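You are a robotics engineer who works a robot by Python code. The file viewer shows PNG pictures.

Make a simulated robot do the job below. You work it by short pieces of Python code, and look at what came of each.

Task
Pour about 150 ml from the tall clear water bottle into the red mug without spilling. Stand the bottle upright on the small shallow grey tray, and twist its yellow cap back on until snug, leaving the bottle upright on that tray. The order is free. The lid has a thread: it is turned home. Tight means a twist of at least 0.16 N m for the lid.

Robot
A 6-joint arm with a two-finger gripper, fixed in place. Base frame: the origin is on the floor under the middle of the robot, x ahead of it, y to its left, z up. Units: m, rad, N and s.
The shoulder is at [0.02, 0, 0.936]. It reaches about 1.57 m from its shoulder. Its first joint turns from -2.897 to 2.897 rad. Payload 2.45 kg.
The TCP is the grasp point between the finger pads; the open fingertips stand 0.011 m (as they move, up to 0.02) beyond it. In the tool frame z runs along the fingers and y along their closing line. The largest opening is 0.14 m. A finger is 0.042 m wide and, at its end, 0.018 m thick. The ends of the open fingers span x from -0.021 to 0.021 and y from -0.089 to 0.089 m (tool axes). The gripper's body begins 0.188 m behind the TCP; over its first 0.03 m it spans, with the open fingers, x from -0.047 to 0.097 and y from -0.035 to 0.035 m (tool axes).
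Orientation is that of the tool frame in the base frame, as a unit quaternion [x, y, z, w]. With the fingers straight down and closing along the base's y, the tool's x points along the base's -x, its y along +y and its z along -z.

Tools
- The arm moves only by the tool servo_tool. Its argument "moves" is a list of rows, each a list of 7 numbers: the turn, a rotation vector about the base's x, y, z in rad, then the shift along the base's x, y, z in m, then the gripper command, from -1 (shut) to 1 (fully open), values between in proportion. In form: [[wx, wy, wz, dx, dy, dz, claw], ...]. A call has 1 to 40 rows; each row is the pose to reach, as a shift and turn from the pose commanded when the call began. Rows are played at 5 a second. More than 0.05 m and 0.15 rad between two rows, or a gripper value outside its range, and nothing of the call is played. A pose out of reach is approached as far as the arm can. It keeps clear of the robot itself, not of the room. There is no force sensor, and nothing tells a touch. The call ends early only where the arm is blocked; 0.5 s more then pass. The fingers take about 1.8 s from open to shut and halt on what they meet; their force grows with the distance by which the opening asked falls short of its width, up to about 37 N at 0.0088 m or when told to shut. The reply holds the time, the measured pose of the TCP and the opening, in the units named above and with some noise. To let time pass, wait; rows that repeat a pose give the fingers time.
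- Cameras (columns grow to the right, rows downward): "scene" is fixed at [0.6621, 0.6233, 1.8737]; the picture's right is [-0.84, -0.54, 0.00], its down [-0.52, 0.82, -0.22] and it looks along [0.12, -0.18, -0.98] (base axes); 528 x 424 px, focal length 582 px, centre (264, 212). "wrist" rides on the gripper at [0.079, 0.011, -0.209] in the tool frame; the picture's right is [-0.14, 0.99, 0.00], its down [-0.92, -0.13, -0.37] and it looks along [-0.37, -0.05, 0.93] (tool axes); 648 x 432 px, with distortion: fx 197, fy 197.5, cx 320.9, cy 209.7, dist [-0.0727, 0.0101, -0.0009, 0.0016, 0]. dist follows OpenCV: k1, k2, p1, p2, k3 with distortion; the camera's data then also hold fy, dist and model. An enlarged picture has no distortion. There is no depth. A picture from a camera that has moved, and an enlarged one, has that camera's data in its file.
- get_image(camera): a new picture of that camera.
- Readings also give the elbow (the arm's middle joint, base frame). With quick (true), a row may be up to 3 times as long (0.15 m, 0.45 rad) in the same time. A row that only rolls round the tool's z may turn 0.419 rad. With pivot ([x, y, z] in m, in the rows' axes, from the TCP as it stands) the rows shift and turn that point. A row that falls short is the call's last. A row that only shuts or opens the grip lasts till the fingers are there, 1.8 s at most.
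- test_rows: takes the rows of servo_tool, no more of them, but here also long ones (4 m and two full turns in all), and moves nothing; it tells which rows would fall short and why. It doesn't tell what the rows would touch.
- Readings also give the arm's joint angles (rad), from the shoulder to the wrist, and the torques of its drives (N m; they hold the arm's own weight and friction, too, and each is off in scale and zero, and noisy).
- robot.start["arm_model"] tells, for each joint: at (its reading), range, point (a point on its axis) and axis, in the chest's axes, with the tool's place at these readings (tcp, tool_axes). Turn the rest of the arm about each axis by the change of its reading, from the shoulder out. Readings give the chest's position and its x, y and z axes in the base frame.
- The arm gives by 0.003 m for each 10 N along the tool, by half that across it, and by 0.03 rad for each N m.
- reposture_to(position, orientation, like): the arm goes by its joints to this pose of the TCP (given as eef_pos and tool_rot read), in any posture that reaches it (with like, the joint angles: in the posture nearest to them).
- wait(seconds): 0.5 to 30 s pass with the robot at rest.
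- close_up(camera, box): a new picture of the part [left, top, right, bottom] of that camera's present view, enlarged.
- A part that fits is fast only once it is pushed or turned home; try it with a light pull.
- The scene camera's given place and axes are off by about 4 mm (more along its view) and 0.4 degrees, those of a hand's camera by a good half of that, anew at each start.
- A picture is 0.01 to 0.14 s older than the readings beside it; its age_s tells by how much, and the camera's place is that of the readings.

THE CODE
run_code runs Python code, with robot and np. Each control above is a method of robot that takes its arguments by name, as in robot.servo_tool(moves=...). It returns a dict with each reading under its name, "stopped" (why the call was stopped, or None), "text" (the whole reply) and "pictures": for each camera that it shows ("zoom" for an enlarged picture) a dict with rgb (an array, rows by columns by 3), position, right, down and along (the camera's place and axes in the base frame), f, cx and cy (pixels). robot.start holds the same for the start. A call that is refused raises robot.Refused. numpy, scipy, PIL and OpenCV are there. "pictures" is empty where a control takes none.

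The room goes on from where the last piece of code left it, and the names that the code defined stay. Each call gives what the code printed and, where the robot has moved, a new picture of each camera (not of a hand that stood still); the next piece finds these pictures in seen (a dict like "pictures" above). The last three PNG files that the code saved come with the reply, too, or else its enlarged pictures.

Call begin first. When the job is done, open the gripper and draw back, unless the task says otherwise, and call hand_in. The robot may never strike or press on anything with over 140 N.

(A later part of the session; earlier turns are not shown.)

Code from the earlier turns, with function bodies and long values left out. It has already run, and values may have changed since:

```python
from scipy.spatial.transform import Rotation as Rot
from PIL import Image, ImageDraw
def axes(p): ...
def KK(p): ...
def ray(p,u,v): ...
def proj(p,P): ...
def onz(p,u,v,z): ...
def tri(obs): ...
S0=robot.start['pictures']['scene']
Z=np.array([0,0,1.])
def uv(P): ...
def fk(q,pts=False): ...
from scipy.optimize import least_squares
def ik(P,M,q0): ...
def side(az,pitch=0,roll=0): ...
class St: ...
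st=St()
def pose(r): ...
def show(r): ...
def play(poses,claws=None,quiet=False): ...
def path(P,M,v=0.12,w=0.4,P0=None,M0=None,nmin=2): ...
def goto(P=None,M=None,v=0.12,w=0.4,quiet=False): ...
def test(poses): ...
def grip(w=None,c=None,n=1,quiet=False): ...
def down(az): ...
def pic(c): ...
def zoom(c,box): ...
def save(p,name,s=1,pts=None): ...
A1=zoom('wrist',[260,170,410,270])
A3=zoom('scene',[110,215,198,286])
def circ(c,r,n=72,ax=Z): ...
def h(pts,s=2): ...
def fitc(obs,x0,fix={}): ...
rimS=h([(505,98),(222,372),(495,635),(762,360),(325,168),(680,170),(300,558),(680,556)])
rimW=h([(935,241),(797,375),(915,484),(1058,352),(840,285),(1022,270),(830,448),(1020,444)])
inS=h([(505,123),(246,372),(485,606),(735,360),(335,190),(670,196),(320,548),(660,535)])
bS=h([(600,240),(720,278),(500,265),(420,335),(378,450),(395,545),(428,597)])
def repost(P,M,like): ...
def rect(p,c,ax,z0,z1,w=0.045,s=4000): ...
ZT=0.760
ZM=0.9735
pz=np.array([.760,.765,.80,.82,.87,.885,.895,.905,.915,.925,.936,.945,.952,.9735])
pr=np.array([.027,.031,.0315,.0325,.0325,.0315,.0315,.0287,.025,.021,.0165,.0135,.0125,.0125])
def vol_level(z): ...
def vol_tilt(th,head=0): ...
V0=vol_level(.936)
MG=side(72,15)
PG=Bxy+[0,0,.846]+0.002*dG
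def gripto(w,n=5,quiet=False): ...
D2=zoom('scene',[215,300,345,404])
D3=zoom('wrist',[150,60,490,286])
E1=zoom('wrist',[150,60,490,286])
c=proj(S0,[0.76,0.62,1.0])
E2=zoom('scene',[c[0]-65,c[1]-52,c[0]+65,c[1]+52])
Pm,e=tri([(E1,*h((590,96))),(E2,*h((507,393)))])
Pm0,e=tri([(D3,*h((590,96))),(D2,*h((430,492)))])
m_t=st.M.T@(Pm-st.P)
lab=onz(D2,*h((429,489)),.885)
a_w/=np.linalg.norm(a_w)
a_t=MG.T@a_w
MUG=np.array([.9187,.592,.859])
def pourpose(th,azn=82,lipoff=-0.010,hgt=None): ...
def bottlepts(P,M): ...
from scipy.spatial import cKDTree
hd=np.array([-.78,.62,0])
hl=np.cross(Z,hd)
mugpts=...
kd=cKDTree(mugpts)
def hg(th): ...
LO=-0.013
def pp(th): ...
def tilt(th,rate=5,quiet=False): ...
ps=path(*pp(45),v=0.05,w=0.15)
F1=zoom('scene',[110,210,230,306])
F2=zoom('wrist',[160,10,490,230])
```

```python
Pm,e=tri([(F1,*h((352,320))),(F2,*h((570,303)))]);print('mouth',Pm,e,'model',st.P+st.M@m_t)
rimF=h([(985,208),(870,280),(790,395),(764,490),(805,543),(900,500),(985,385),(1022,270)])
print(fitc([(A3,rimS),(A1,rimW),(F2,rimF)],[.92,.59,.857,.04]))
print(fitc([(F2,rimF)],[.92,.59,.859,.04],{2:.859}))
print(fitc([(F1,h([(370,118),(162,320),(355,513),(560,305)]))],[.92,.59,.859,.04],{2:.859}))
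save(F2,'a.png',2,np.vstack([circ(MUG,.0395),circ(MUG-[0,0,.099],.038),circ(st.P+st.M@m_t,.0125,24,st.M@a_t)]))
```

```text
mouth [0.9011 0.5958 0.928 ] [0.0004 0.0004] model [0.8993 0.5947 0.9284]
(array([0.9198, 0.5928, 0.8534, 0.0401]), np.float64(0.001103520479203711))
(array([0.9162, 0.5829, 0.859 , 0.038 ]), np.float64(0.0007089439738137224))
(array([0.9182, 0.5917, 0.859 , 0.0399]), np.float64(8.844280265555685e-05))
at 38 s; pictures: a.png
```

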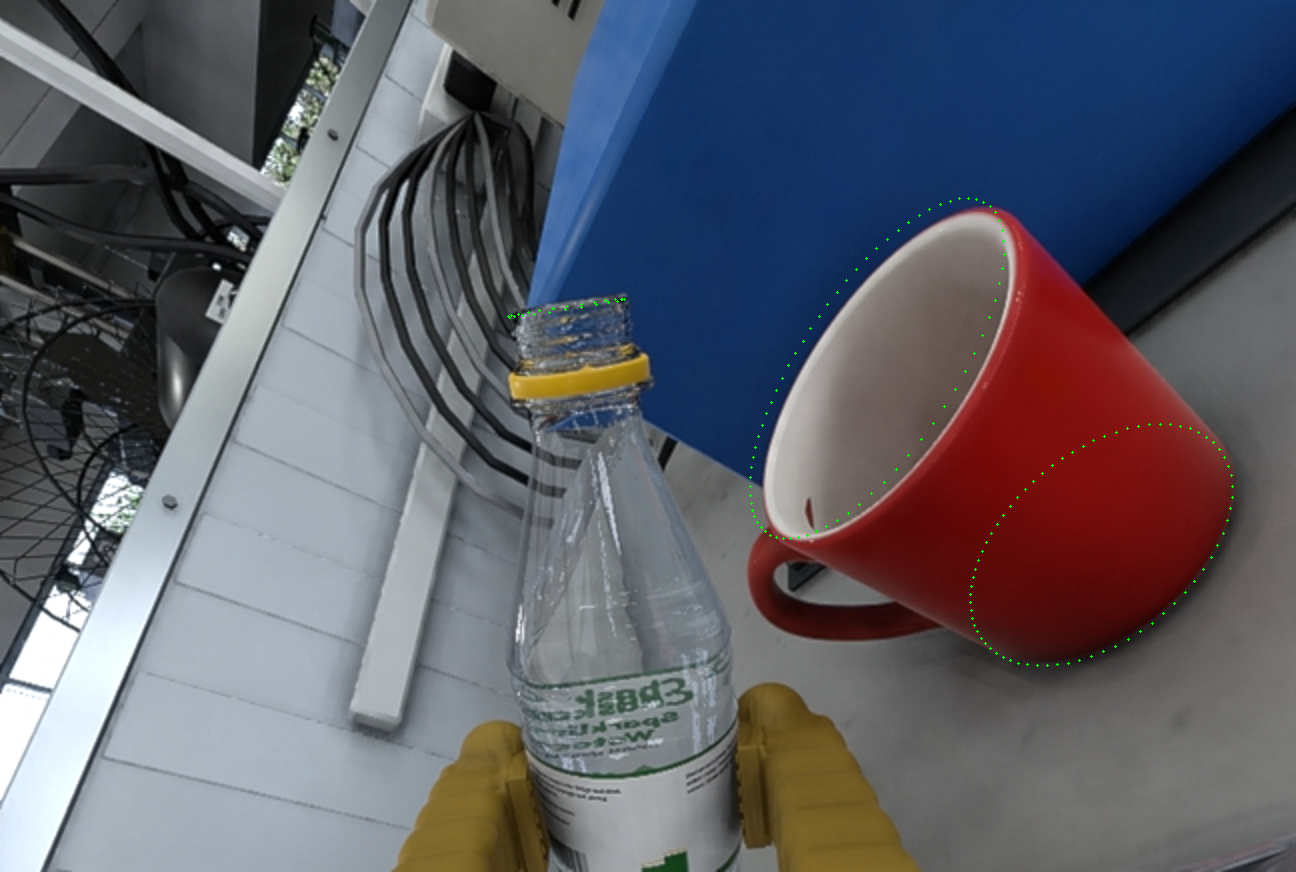

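```python
MUG=np.array([.9185,.5915,.856])
tilt(62,4,True)
tilt(71,4,True);G1=zoom('wrist',[250,30,430,150]);t1=st.last['time']
tilt(75,3,True);G2=zoom('wrist',[250,30,430,150]);G3=zoom('scene',[110,210,198,281]);t2=st.last['time']
r=tilt(58,12)
print(t1,t2)
G4=zoom('scene',[110,210,198,281])
def cat(ps,name,s=1):
    ims=[Image.fromarray(p['rgb']) if isinstance(p,dict) else p for p in ps]
    W=sum(i.width for i in ims);H=max(i.height for i in ims);o=Image.new('RGB',(W,H));x=0
    for i in ims:o.paste(i,(x,0));x+=i.width
    o.resize((int(W*s),int(H*s)),Image.BICUBIC).save(name)
cat([G1,G2],'a.png',1.2);cat([G3,G4],'b.png',1.5)
```

```text
t 47.1 P [0.7934 0.6127 0.8507] dP mm [ 0.9  1.5 -1.3] dR [-0.0036  0.0046  0.0034] w 0.0623 stopped None
   q [-0.382, 0.763, 0.0, 1.873, 1.766, 1.103, 1.574] tq [-5.38, -79.35, 1.15, -14.22, 1.24, 2.26, -0.29]
43.0 44.8
at 47 s; pictures: scene, wrist, a.png, b.png
```

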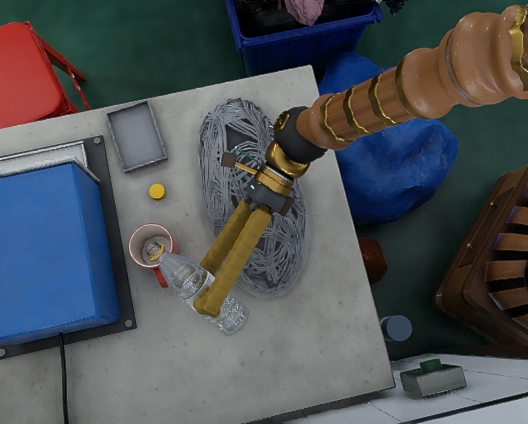

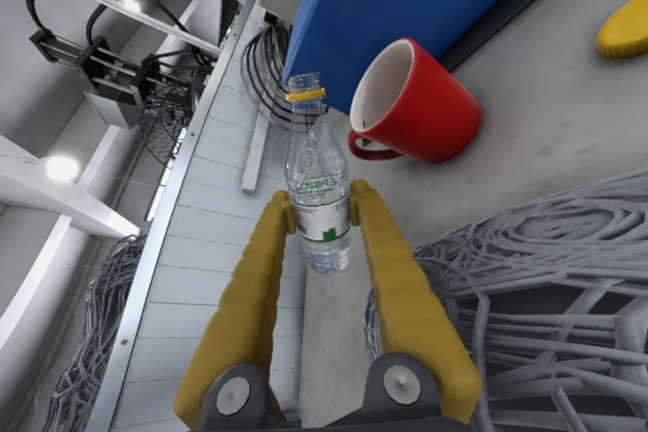

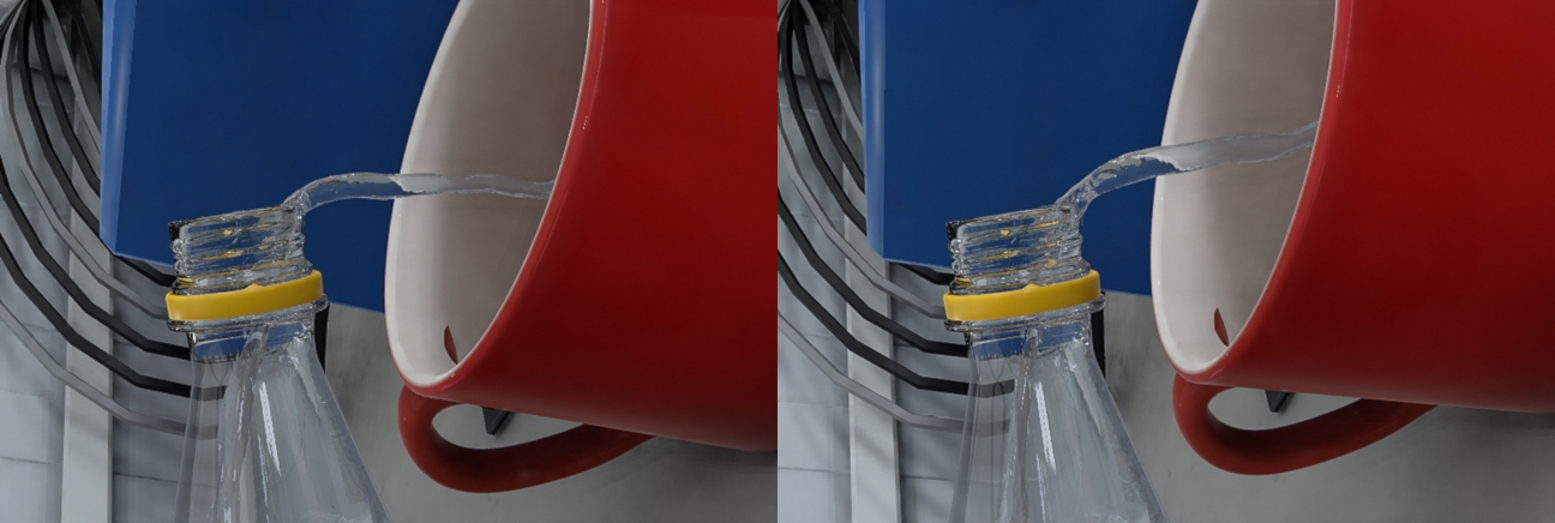

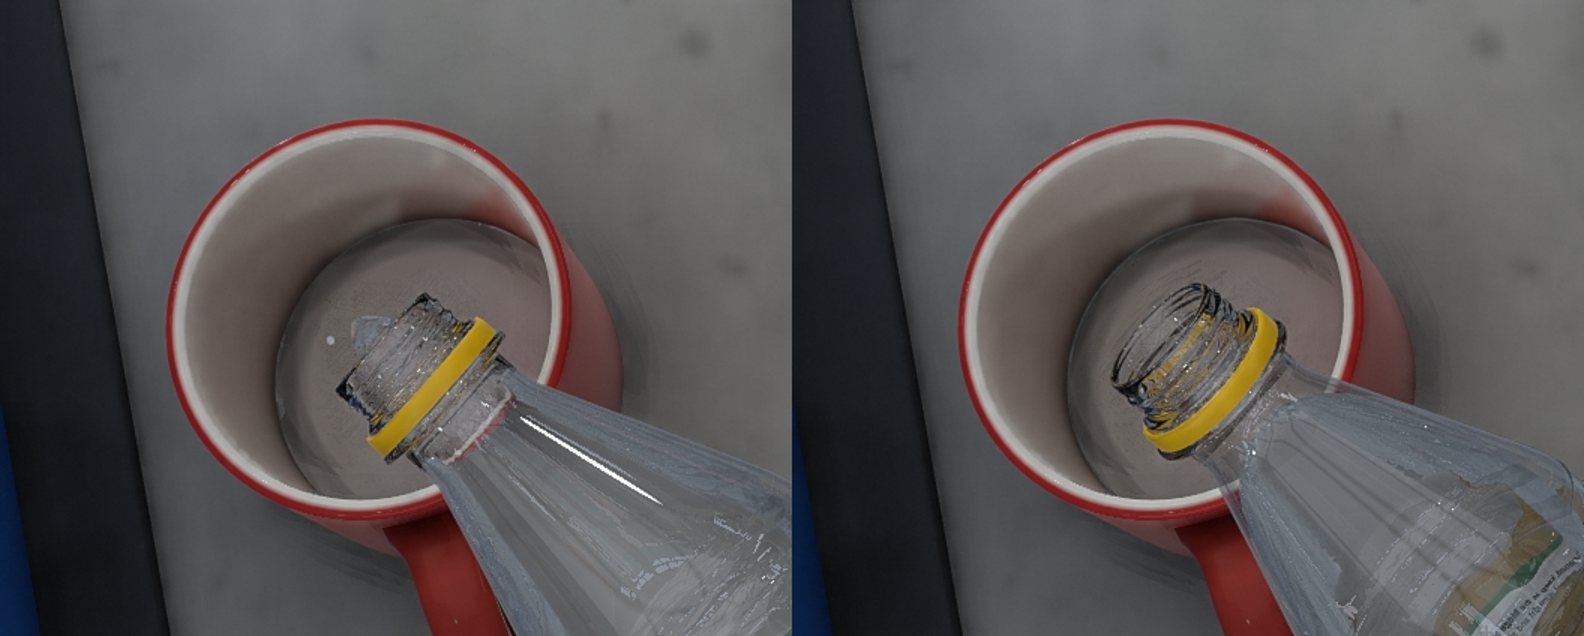

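```python
tilt(72,6,True);tilt(78.5,3,True)
G5=zoom('wrist',[250,30,430,150]);r=robot.wait(seconds=4);show(r);G6=zoom('wrist',[250,30,430,150])
tilt(45,12,True)
UP=(np.array([0.76,0.62,0.91]),Rot.align_vectors([Z],[MG@a_t])[0].as_matrix()@MG)
goto(*UP,v=0.05,w=0.2)
r=robot.wait(seconds=2)
cat([G5,G6],'a.png',1.2)
def level_pic():
    p=zoom('wrist',[205,65,425,212]);P,M=pose(st.last)
    a=M@a_t;c=P+M@m_t-ZM*a
    return p,rect(p,c,a,.84,.985,s=6000)
H1,im=level_pic();H2=zoom('scene',[110,215,198,286])
im.save('b.png');save(H2,'c.png',2)
```

```text
t 57.6 P [0.7799 0.6134 0.8691] dP mm [-0.1  0.4 -0.7] dR [ 0.0001 -0.0043 -0.0029] w 0.0623 stopped None
   q [-0.37, 0.777, 0.0, 1.841, 1.695, 1.21, 1.95] tq [-5.3, -79.34, 1.1, -13.79, 1.22, 2.27, -0.43]
t 65.3 P [0.7593 0.62   0.9094] dP mm [-0.7  0.  -0.6] dR [0.0015 0.0049 0.0001] w 0.0623 stopped None
   q [-0.469, 0.63, 0.0, 2.087, 2.215, 1.028, 0.344] tq [-4.92, -69.66, 1.42, -13.24, 0.59, 2.29, -0.31]
at 67 s; pictures: scene, wrist, a.png, b.png, c.png
```

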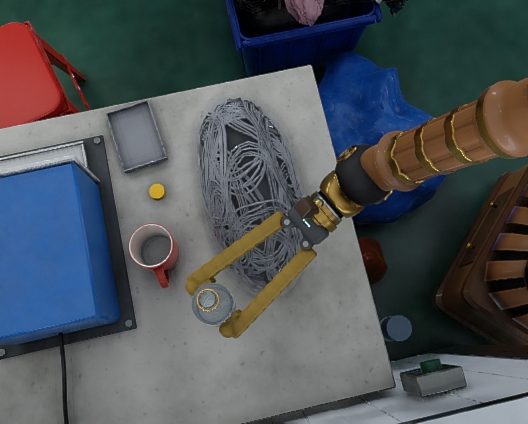

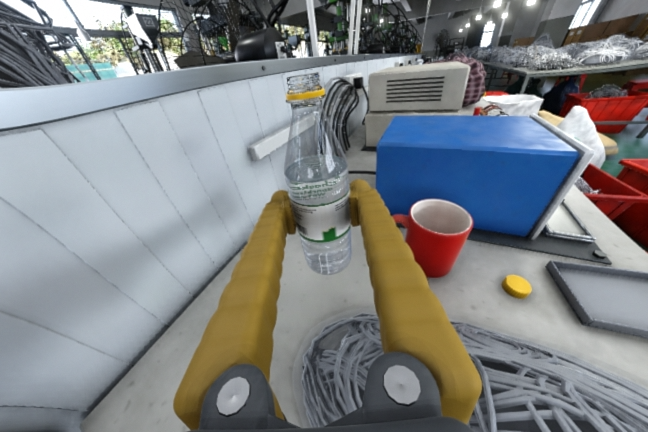

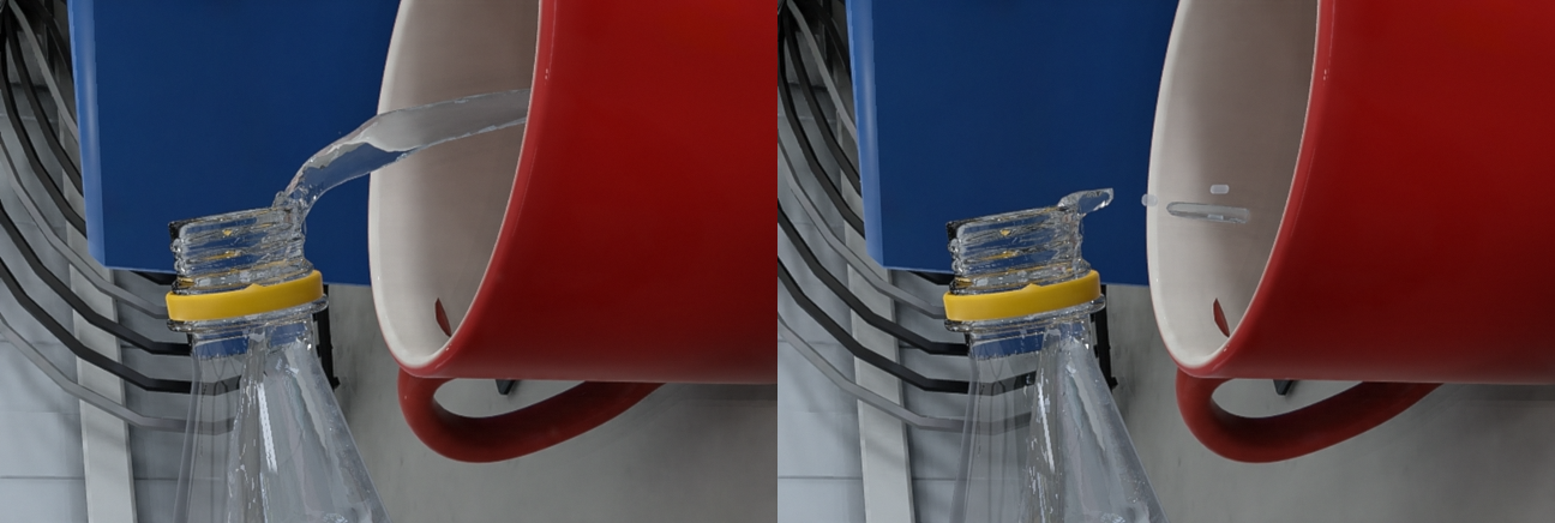

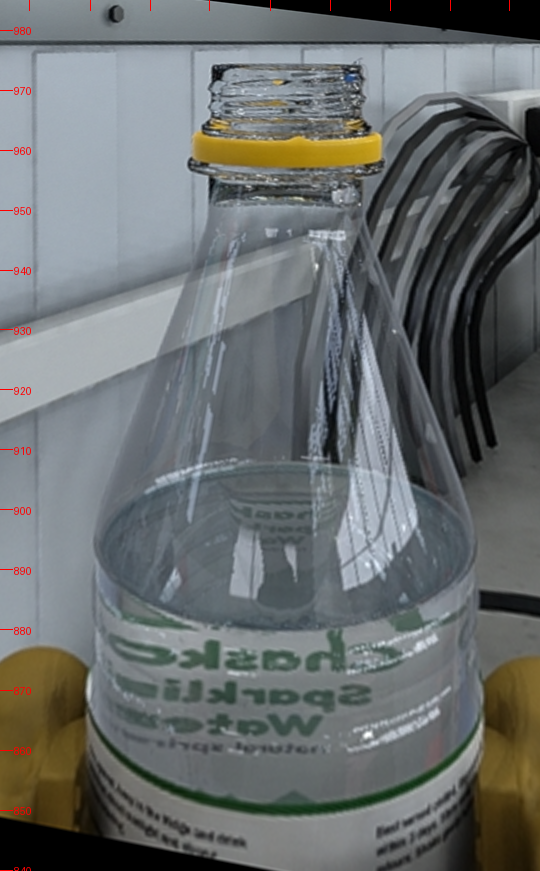

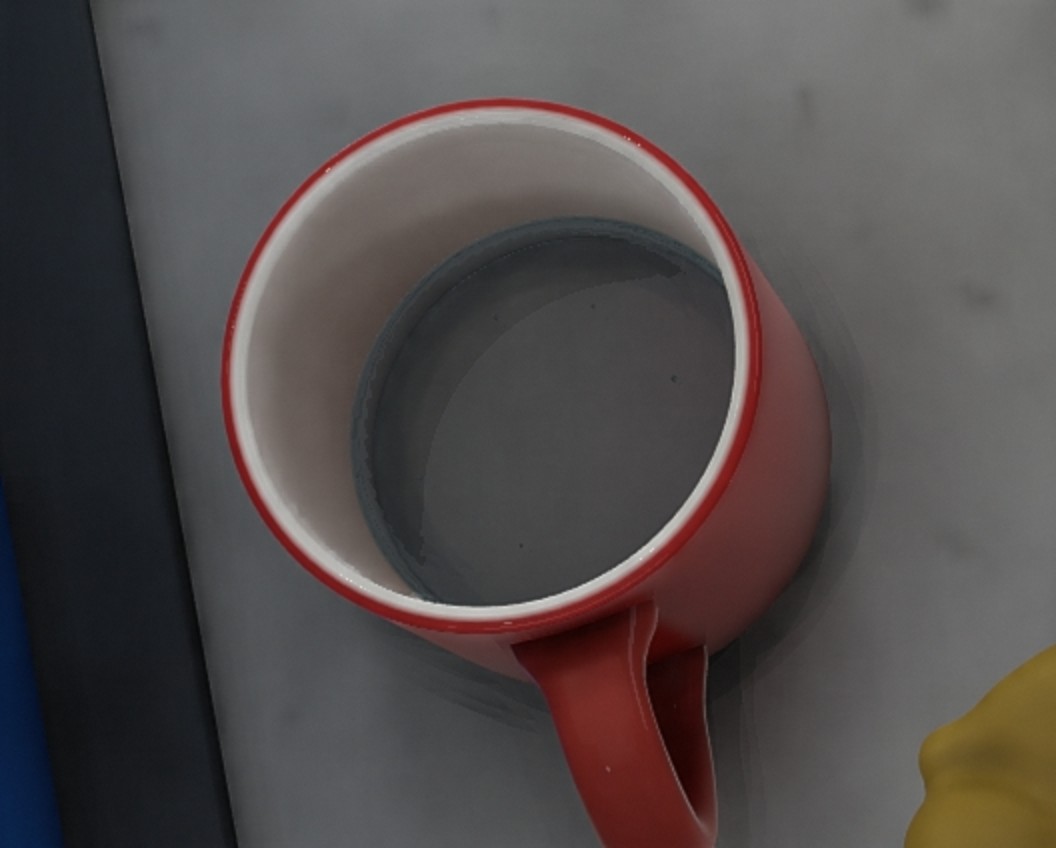

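```python
def axisfit(pts,p,c):
    # circle centred on vertical axis c: solve z and r
    def f(x): return [np.linalg.norm(onz(p,u,v,x[0])[:2]-c[:2])-x[1] for u,v in pts]
    s=least_squares(f,[.8,.035]);return s.x,np.std(s.fun)
cS=fitc([(A3,inS)],[.92,.59,.855,.036],{2:.855})[0];print('rim inner',cS)
print('empty bottom',axisfit(bS,A3,cS))
wS=h([(580,215),(660,231),(718,267),(500,231),(430,273),(375,345),(351,440),(362,510),(400,578)])
print('water',axisfit(wS,H2,cS))
P,M=pose(st.last);a=M@a_t;c=P+M@m_t-ZM*a;dd=H1['position']-c;zc=dd@a;dist=np.linalg.norm(dd-zc*a);print(zc,dist)
def lev(zn,zf):
    A_,B_=zc-zn,zc-zf;r_=dist*(A_-B_)/(A_+B_);z=zc-A_*(dist-r_)/dist;return z,r_,V0-vol_level(z)
print(lev(.985-632/6000,.985-463/6000))
```

```text
rim inner [0.9193 0.5918 0.855  0.0362]
empty bottom (array([0.7681, 0.0345]), np.float64(0.00018706254875530716))
water (array([0.7881, 0.0346]), np.float64(9.159285920512576e-05))
0.9769108148791519 0.18100323392559434
(np.float64(0.8961350208546657), np.float64(0.03065300504197572), np.float64(72.13843510845106))
at 67 s; pictures: none, as the robot has not moved
```

```python
Sx=zoom('scene',[110,215,198,286]);print('mug diff',np.abs(Sx['rgb'].astype(float)-H2['rgb']).mean())
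play(path(*pp(45),v=0.05,w=0.2),quiet=True);st.th=45
tilt(70,8,True)
Sy=zoom('scene',[110,215,198,286])
def redc(p):
    a=p['rgb'].astype(int);m=(a[...,0]>1.8*a[...,1])&(a[...,0]>70);ys,xs=np.nonzero(m);return xs.min(),ys.min()
print(redc(H2),redc(Sy))
assert np.abs(np.array(redc(H2))-redc(Sy)).max()<6
tilt(78,4,True);r=tilt(82.3,1.2)
G5=zoom('wrist',[250,30,430,150]);r=robot.wait(seconds=4);show(r);G6=zoom('wrist',[250,30,430,150])
tilt(45,12,True)
goto(*UP,v=0.05,w=0.2)
r=robot.wait(seconds=2)
cat([G5,G6],'a.png',1.2)
H3,im=level_pic();H4=zoom('scene',[110,215,198,286])
im.save('b.png');save(H4,'c.png',2)
```

```text
mug diff 0.7980289331999237
(np.int64(111), np.int64(49)) (np.int64(111), np.int64(49))
t 81.6 P [0.7799 0.6139 0.8756] dP mm [ 0.5  0.8 -1.2] dR [ 0.0001 -0.0019 -0.0007] w 0.0623 stopped None
   q [-0.367, 0.778, 0.0, 1.829, 1.677, 1.23, 2.03] tq [-4.73, -79.23, 1.12, -13.67, 1.33, 2.09, -0.45]
t 85.8 P [0.78   0.6138 0.8755] dP mm [ 0.6  0.7 -1.3] dR [ 0.0001 -0.0019 -0.0007] w 0.0623 stopped None
   q [-0.367, 0.778, 0.0, 1.829, 1.677, 1.23, 2.03] tq [-4.4, -79.02, 1.07, -13.81, 1.26, 2.08, -0.39]
t 93.9 P [0.7614 0.6205 0.9082] dP mm [ 1.4  0.5 -1.8] dR [0.0022 0.0039 0.001 ] w 0.0623 stopped None
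   q [-0.469, 0.63, 0.0, 2.087, 2.22, 1.026, 0.339] tq [-5.06, -68.87, 0.76, -12.51, 0.57, 2.25, -0.34]
at 96 s; pictures: scene, wrist, a.png, b.png, c.png
```

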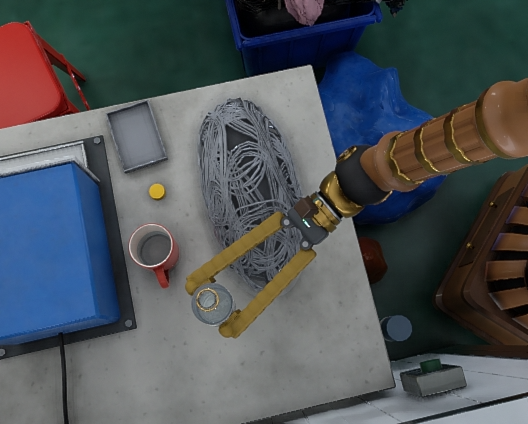

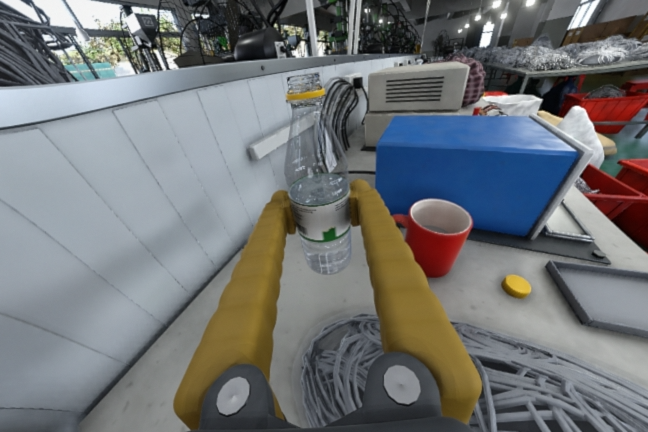

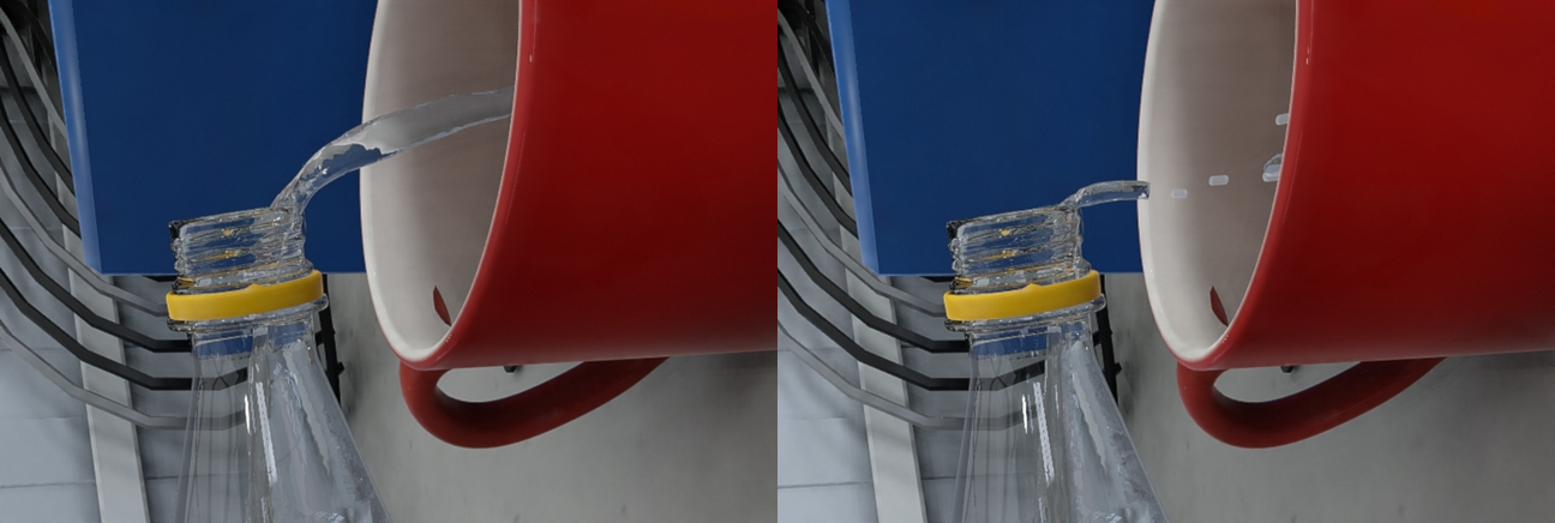

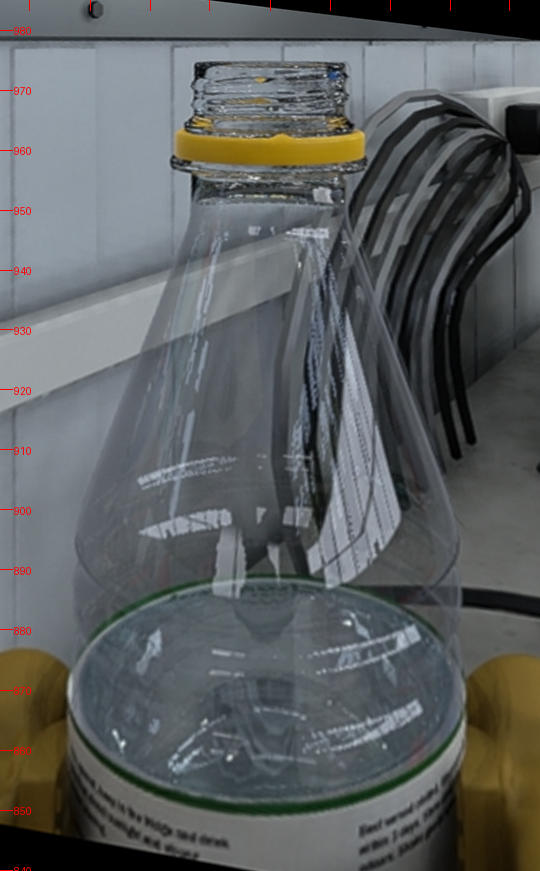

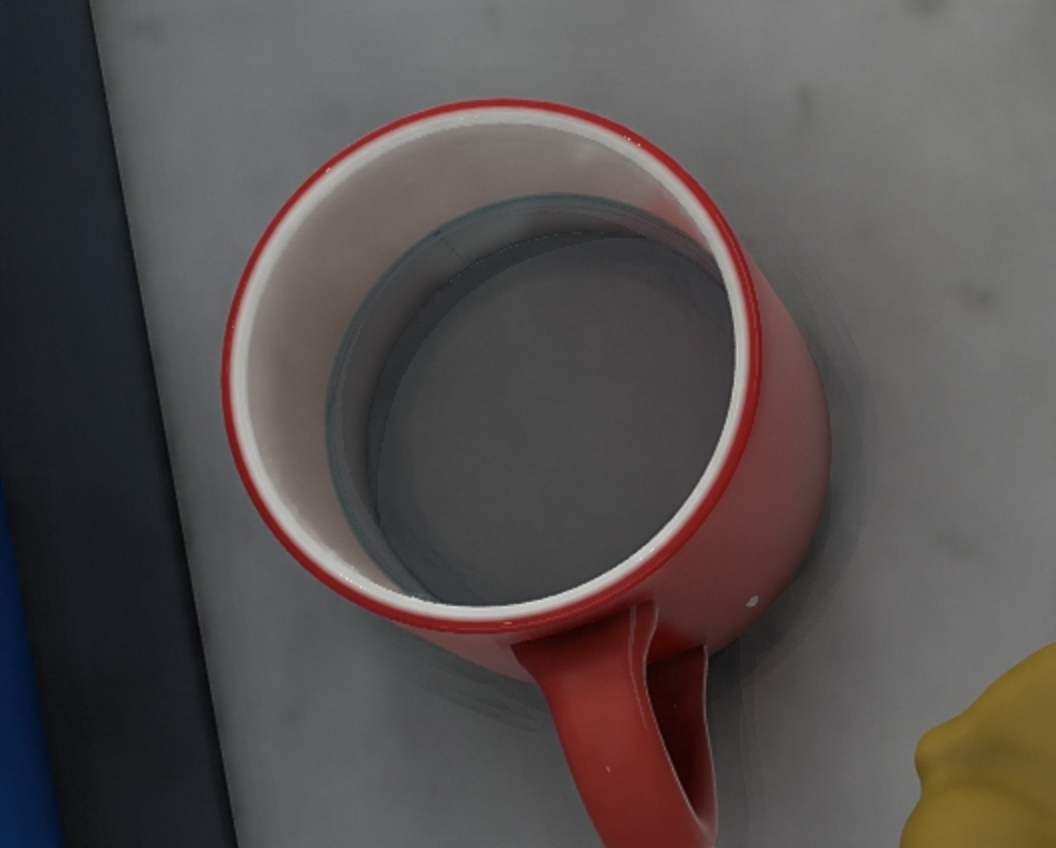

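```python
wS2=h([(560,193),(640,206),(705,243),(480,207),(405,252),(350,322),(326,415),(340,503),(385,572)])
print('water',axisfit(wS2,H4,cS))
z_=axisfit(wS2,H4,cS)[0];print('ml',np.pi*((z_[1]+.0345)/2)**2*(z_[0]-.7681)*1e6)
print(lev(.985-800/6000-.0005,.985-579/6000-.0005))
I1=zoom('scene',[100,200,290,352]);save(I1,'a.png',2)
I2=zoom('wrist',[370,180,550,300]);save(I2,'b.png',2)
```

```text
water (array([0.8053, 0.0351]), np.float64(0.0002154050629427738))
ml 141.56659376450338
(np.float64(0.8727435082132994), np.float64(0.031058925233173235), np.float64(142.80576703539828))
at 96 s; pictures: a.png, b.png
```

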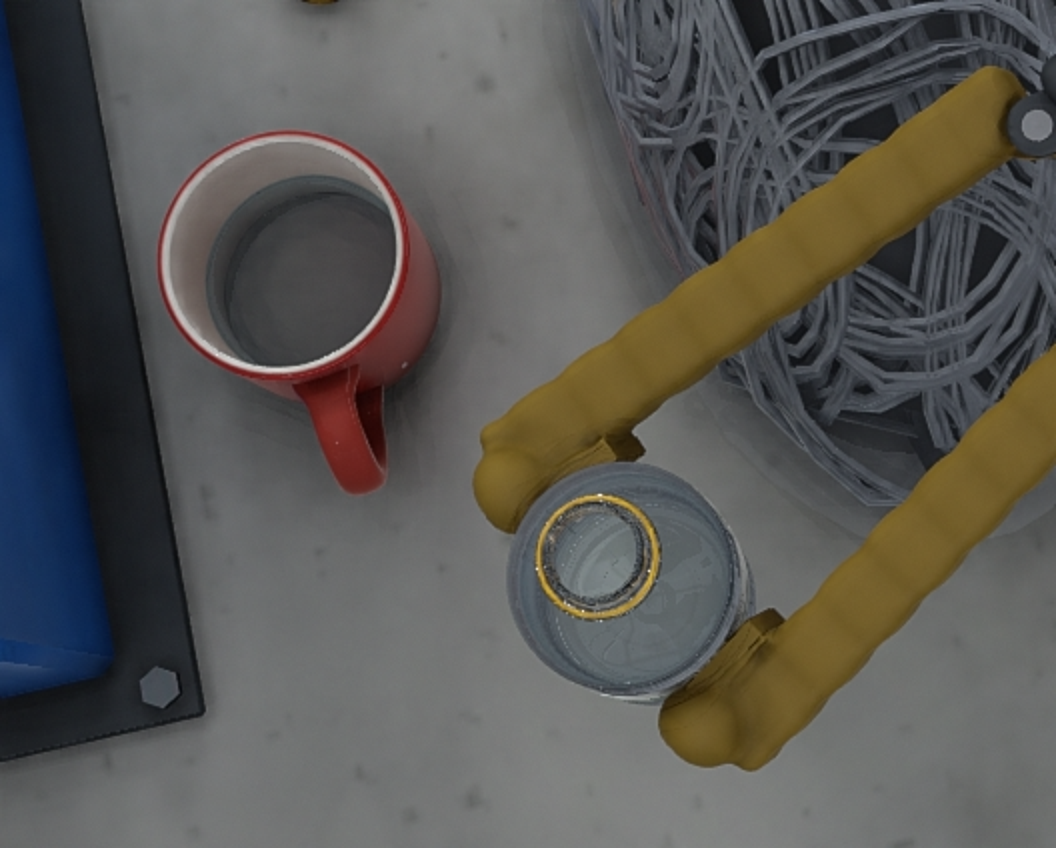

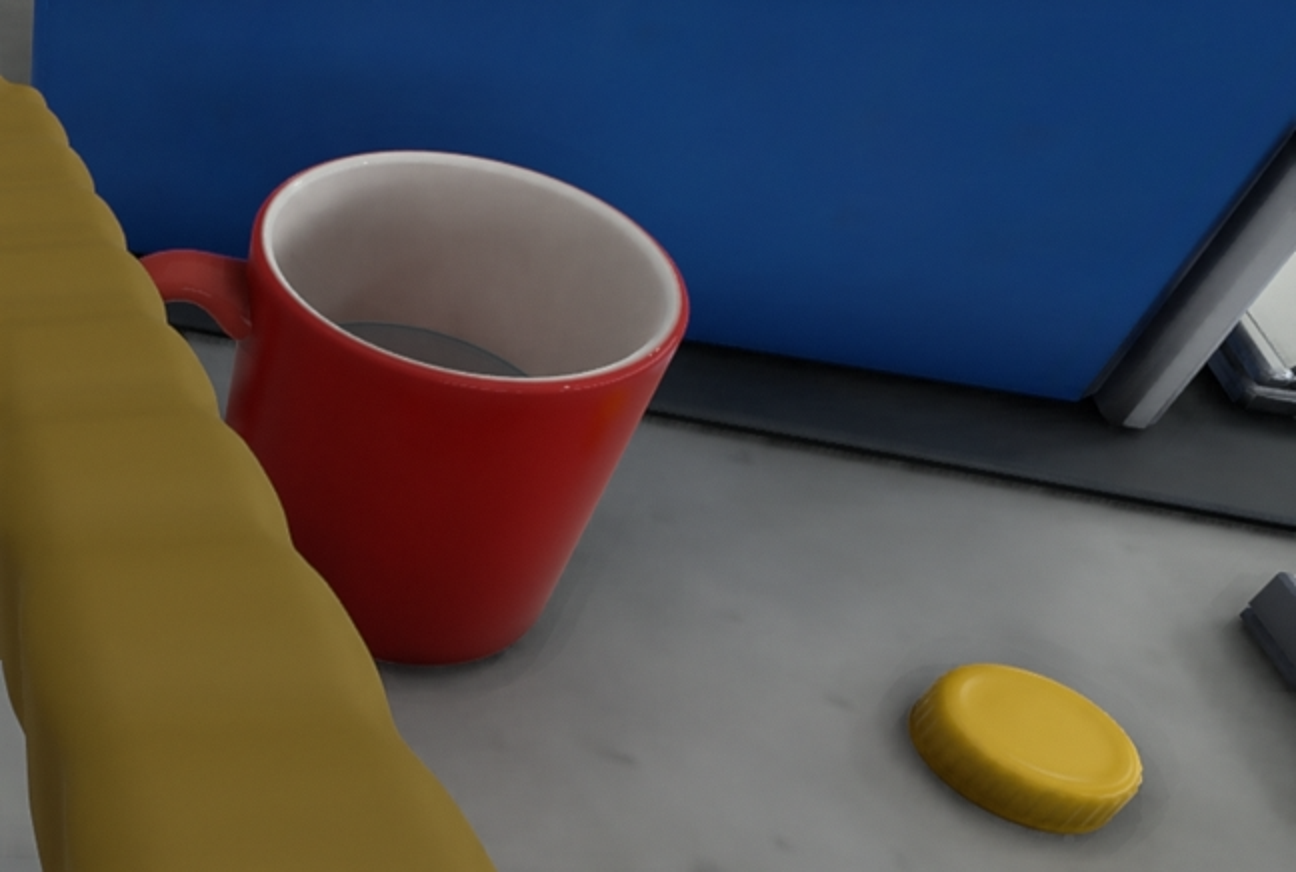

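```python
play(path(*pp(45),v=0.05,w=0.2),quiet=True);st.th=45
tilt(72,8,True)
Sy=zoom('scene',[110,215,198,286])
assert np.abs(np.array(redc(H2))-redc(Sy)).max()<6
tilt(80,4,True);r=tilt(82.75,1.2)
G5=zoom('wrist',[250,30,430,150]);r=robot.wait(seconds=3.5);show(r);G6=zoom('wrist',[250,30,430,150])
tilt(76,6,True);robot.wait(seconds=1)
tilt(45,10,True)
goto(*UP,v=0.05,w=0.2)
r=robot.wait(seconds=2);st.last=r
cat([G5,G6],'a.png',1.2)
H5,im=level_pic();H6=zoom('scene',[110,215,198,286])
im.save('b.png');save(H6,'c.png',2)
```

```text
t 109.4 P [0.7797 0.6144 0.8763] dP mm [ 0.4  1.3 -1.3] dR [ 0.0014 -0.0023  0.0001] w 0.0623 stopped None
   q [-0.367, 0.778, 0.0, 1.829, 1.677, 1.234, 2.033] tq [-4.78, -78.9, 0.93, -13.76, 1.15, 1.82, -0.4]
t 113.1 P [0.7798 0.6143 0.8763] dP mm [ 0.5  1.2 -1.3] dR [ 0.0014 -0.0023  0.0001] w 0.0623 stopped None
   q [-0.367, 0.778, 0.0, 1.829, 1.677, 1.234, 2.033] tq [-5.24, -78.89, 1.43, -13.12, 1.2, 1.97, -0.45]
t 123.7 P [0.7601 0.6199 0.9095] dP mm [ 0.1 -0.1 -0.5] dR [0.0015 0.0049 0.0001] w 0.0623 stopped None
   q [-0.468, 0.63, 0.0, 2.086, 2.215, 1.026, 0.344] tq [-4.45, -68.76, 1.23, -12.72, 0.69, 2.21, -0.44]
at 126 s; pictures: scene, wrist, a.png, b.png, c.png
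```

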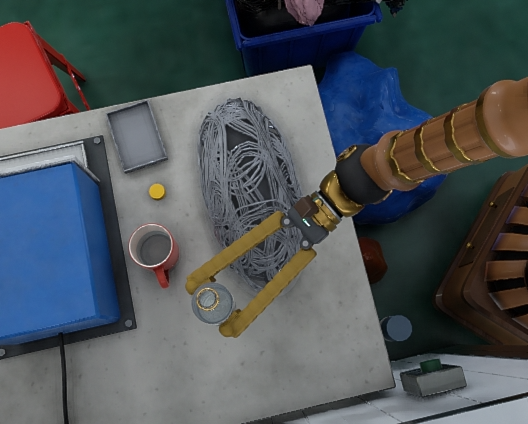

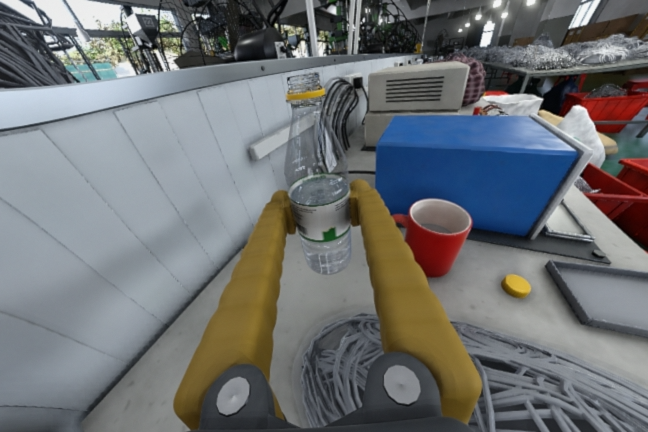

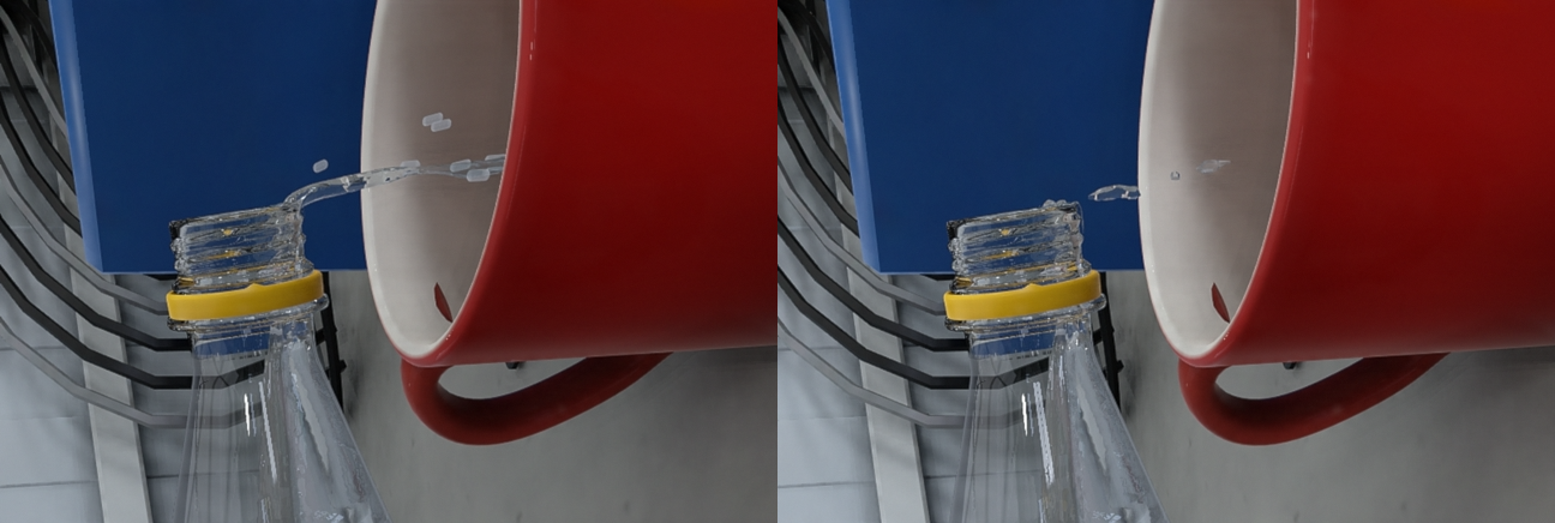

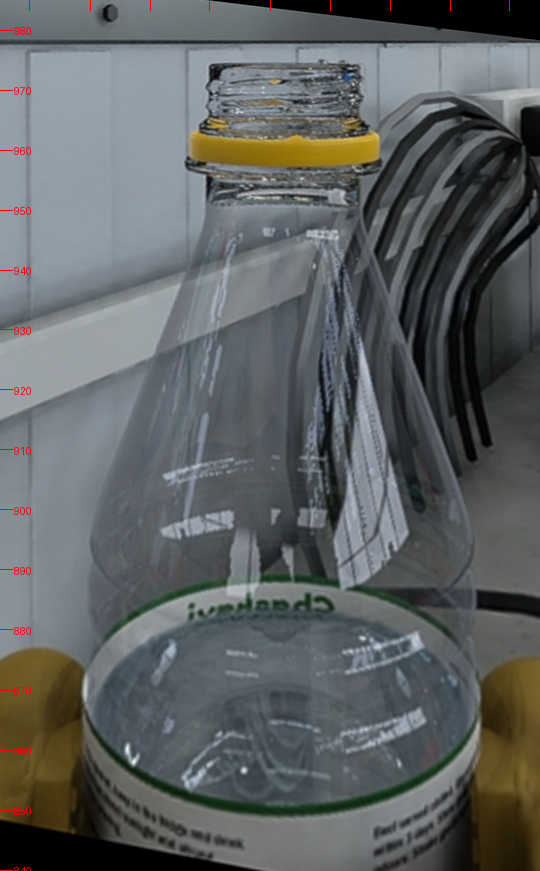

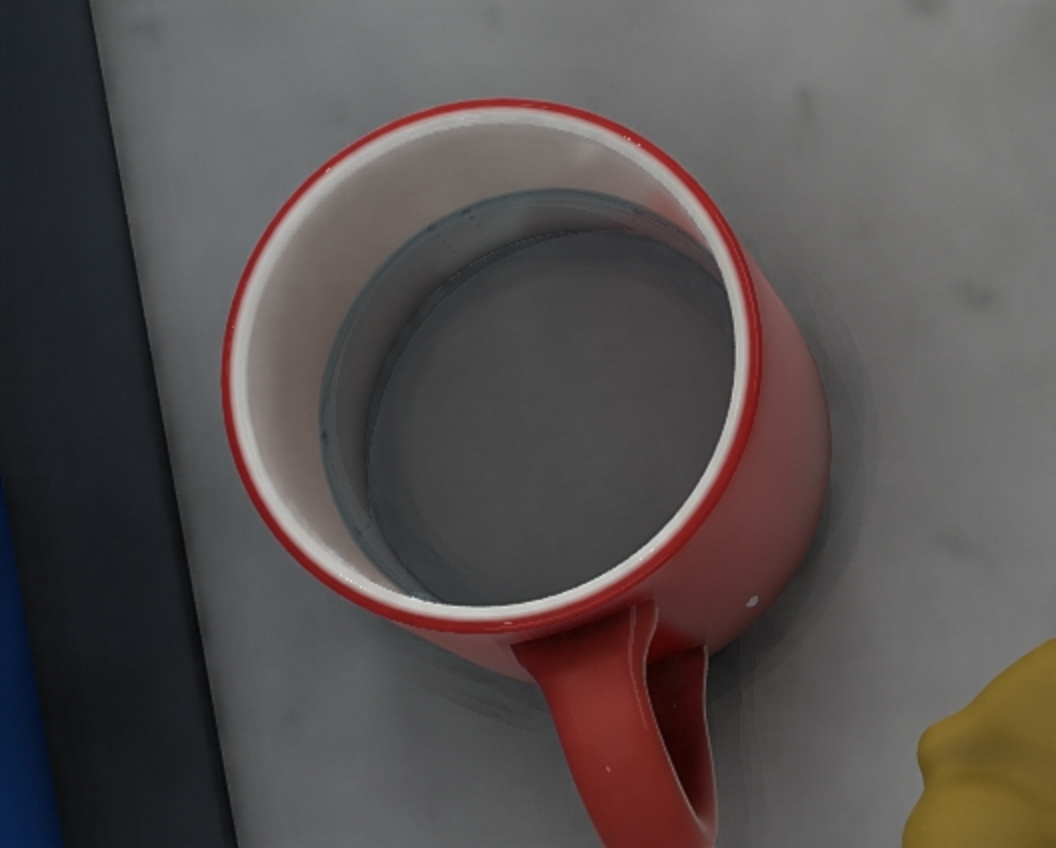

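```python
wS3=h([(555,188),(635,201),(702,238),(475,202),(400,248),(344,318),(320,412),(335,502),(382,570)])
z_=axisfit(wS3,H6,cS)[0];print(z_,'mug ml',np.pi*((z_[1]+.0345)/2)**2*(z_[0]-.7681)*1e6)
zl=zc-(zc-(.985-613/6000))*(dist+.031)/dist;print(zl,'bottle ml',V0-vol_level(zl))
TR=np.array([1.0905,0.4228,0])
MU=UP[1];Rz=lambda d:Rot.from_rotvec([0,0,np.radians(d)]).as_matrix()
MT=Rz(45-72)@MU
base_t=m_t-(ZM-ZT)*a_t
PT=TR+[0,0,.763]-MT@base_t;print(PT)
test([(np.array([.80,.52,.96]),Rz(-10)@MU),(PT+[0,0,.06],MT),(PT,MT)])
goto([.80,.52,.96],Rz(-10)@MU,v=0.06,w=.2,quiet=True)
goto([.95,.41,.95],Rz(-20)@MU,v=0.07,w=.2,quiet=True)
r=goto(PT+[0,0,.04],MT,v=0.06,w=.2)
J1=zoom('scene',[70,70,210,182]);save(J1,'a.png',2)
J2=zoom('wrist',[200,180,440,340]);save(J2,'b.png',2)
```

```text
[0.8092 0.0352] mug ml 156.68105891573353
0.8667209033801799 bottle ml 161.81507822124826
[1.0908 0.425  0.8493]
every row is in reach
t 134.2 P [1.0912 0.4258 0.8897] dP mm [0.4 0.8 0.4] dR [-0.0011  0.0044 -0.0045] w 0.0623 stopped None
   q [-0.239, 0.78, 0.0, 1.763, 2.395, 0.82, 0.4] tq [-5.49, -82.0, 1.53, -16.56, 0.71, 2.22, -0.42]
at 134 s; pictures: scene, wrist, a.png, b.png
```

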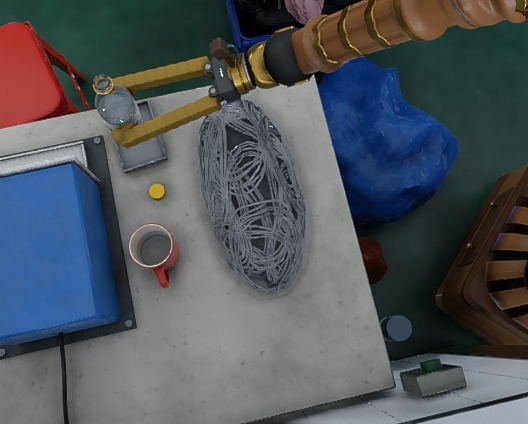

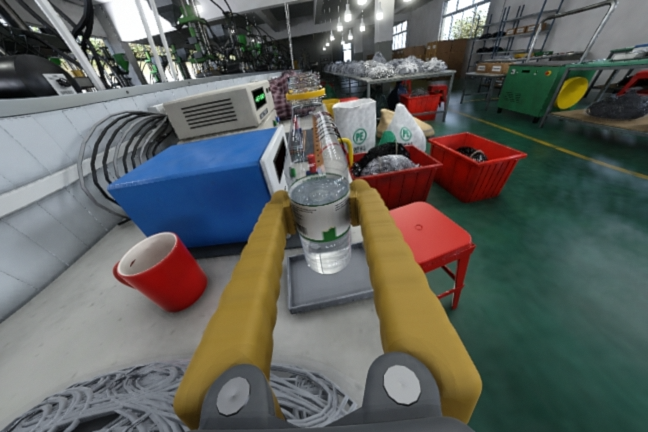

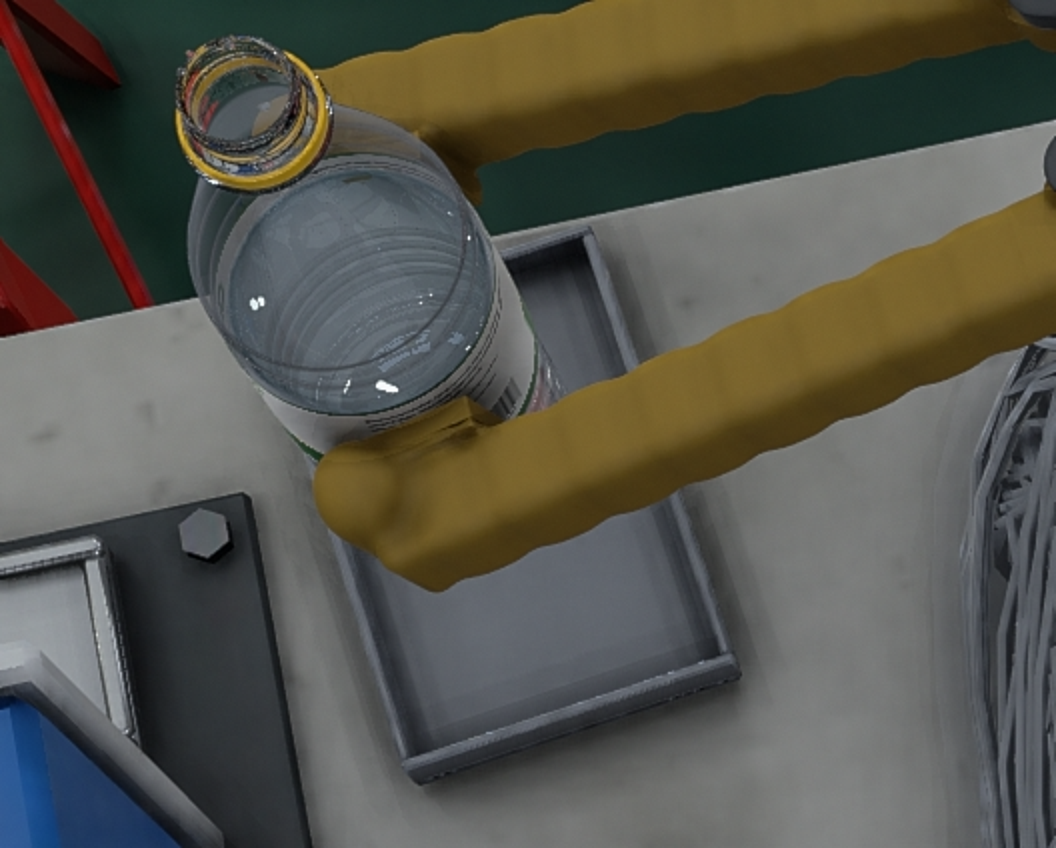

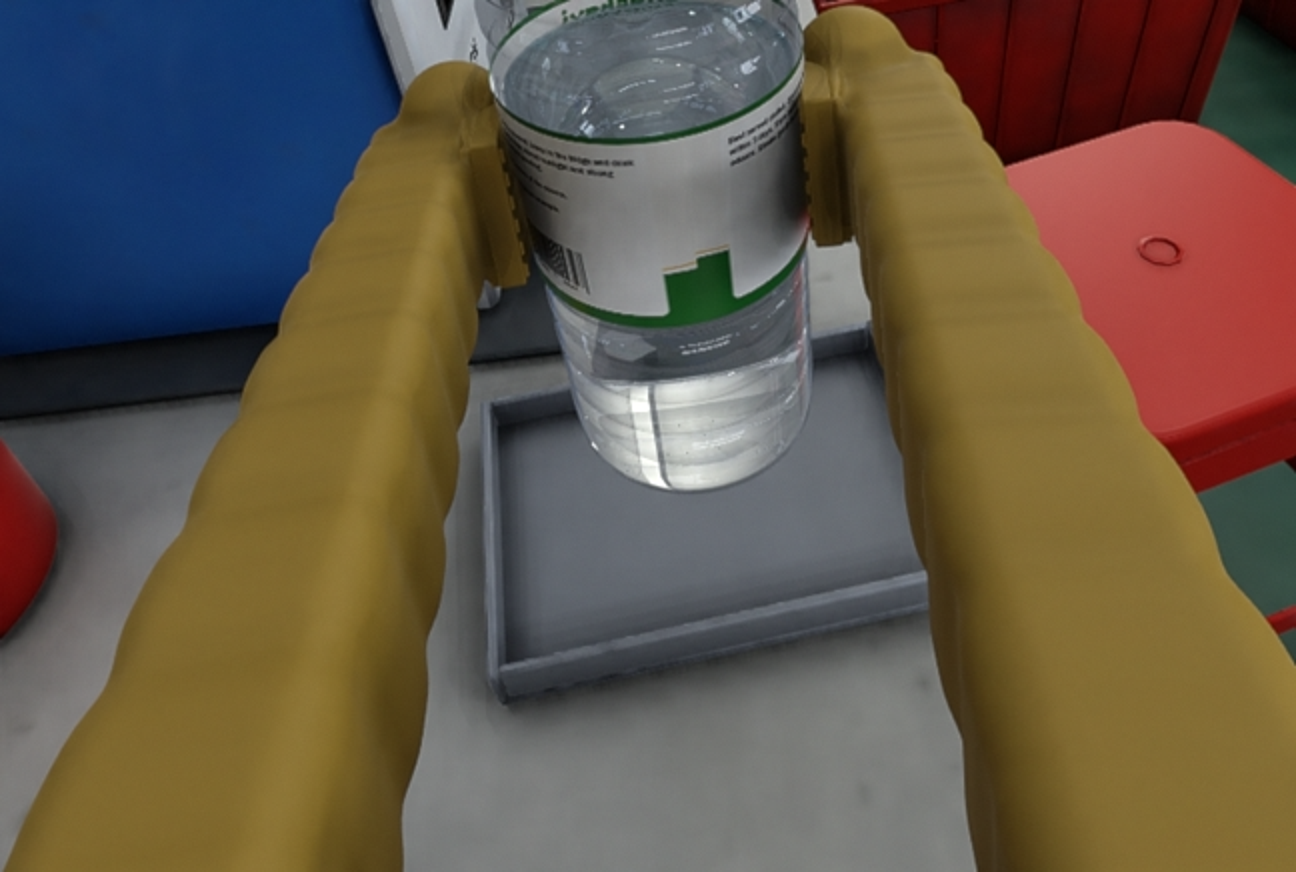

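```python
for n,a,b in [('a',(J1,*h((736,657))),(J2,*h((496,671)))),('b',(J1,*h((403,764))),(J2,*h((483,402))))]:
    print(n,tri([a,b]))
print('mouth',tri([(J1,*h((240,93))),(seen['wrist'],*proj(seen['wrist'],pose(st.last)[0]+pose(st.last)[1]@m_t))]),pose(st.last)[0]+pose(st.last)[1]@m_t)
save(J2,'a.png',2,np.vstack([circ(TR+[0,0,.763],.031),circ(st.P+st.M@base_t+[0,0,.004],.030)]))
goto(PT+[0,0,.012],v=0.03)
J3=zoom('wrist',[240,200,400,307]);save(J3,'b.png',2)
```

```text
a (array([1.014 , 0.4261, 0.7728]), array([0.0003, 0.0003]))
b (array([1.0688, 0.4968, 0.7734]), array([0.0013, 0.0013]))
mouth (array([1.093 , 0.4242, 1.0173]), array([0.0009, 0.0009])) [1.0915 0.4237 1.0169]
t 135.5 P [1.0906 0.425  0.8599] dP mm [-0.2 -0.  -1.4] dR [-0.0011  0.0044 -0.0045] w 0.0623 stopped None
   q [-0.239, 0.812, 0.0, 1.765, 2.414, 0.845, 0.37] tq [-4.69, -83.06, 0.99, -16.07, 0.5, 2.23, -0.41]
at 136 s; pictures: scene, wrist, a.png, b.png
```

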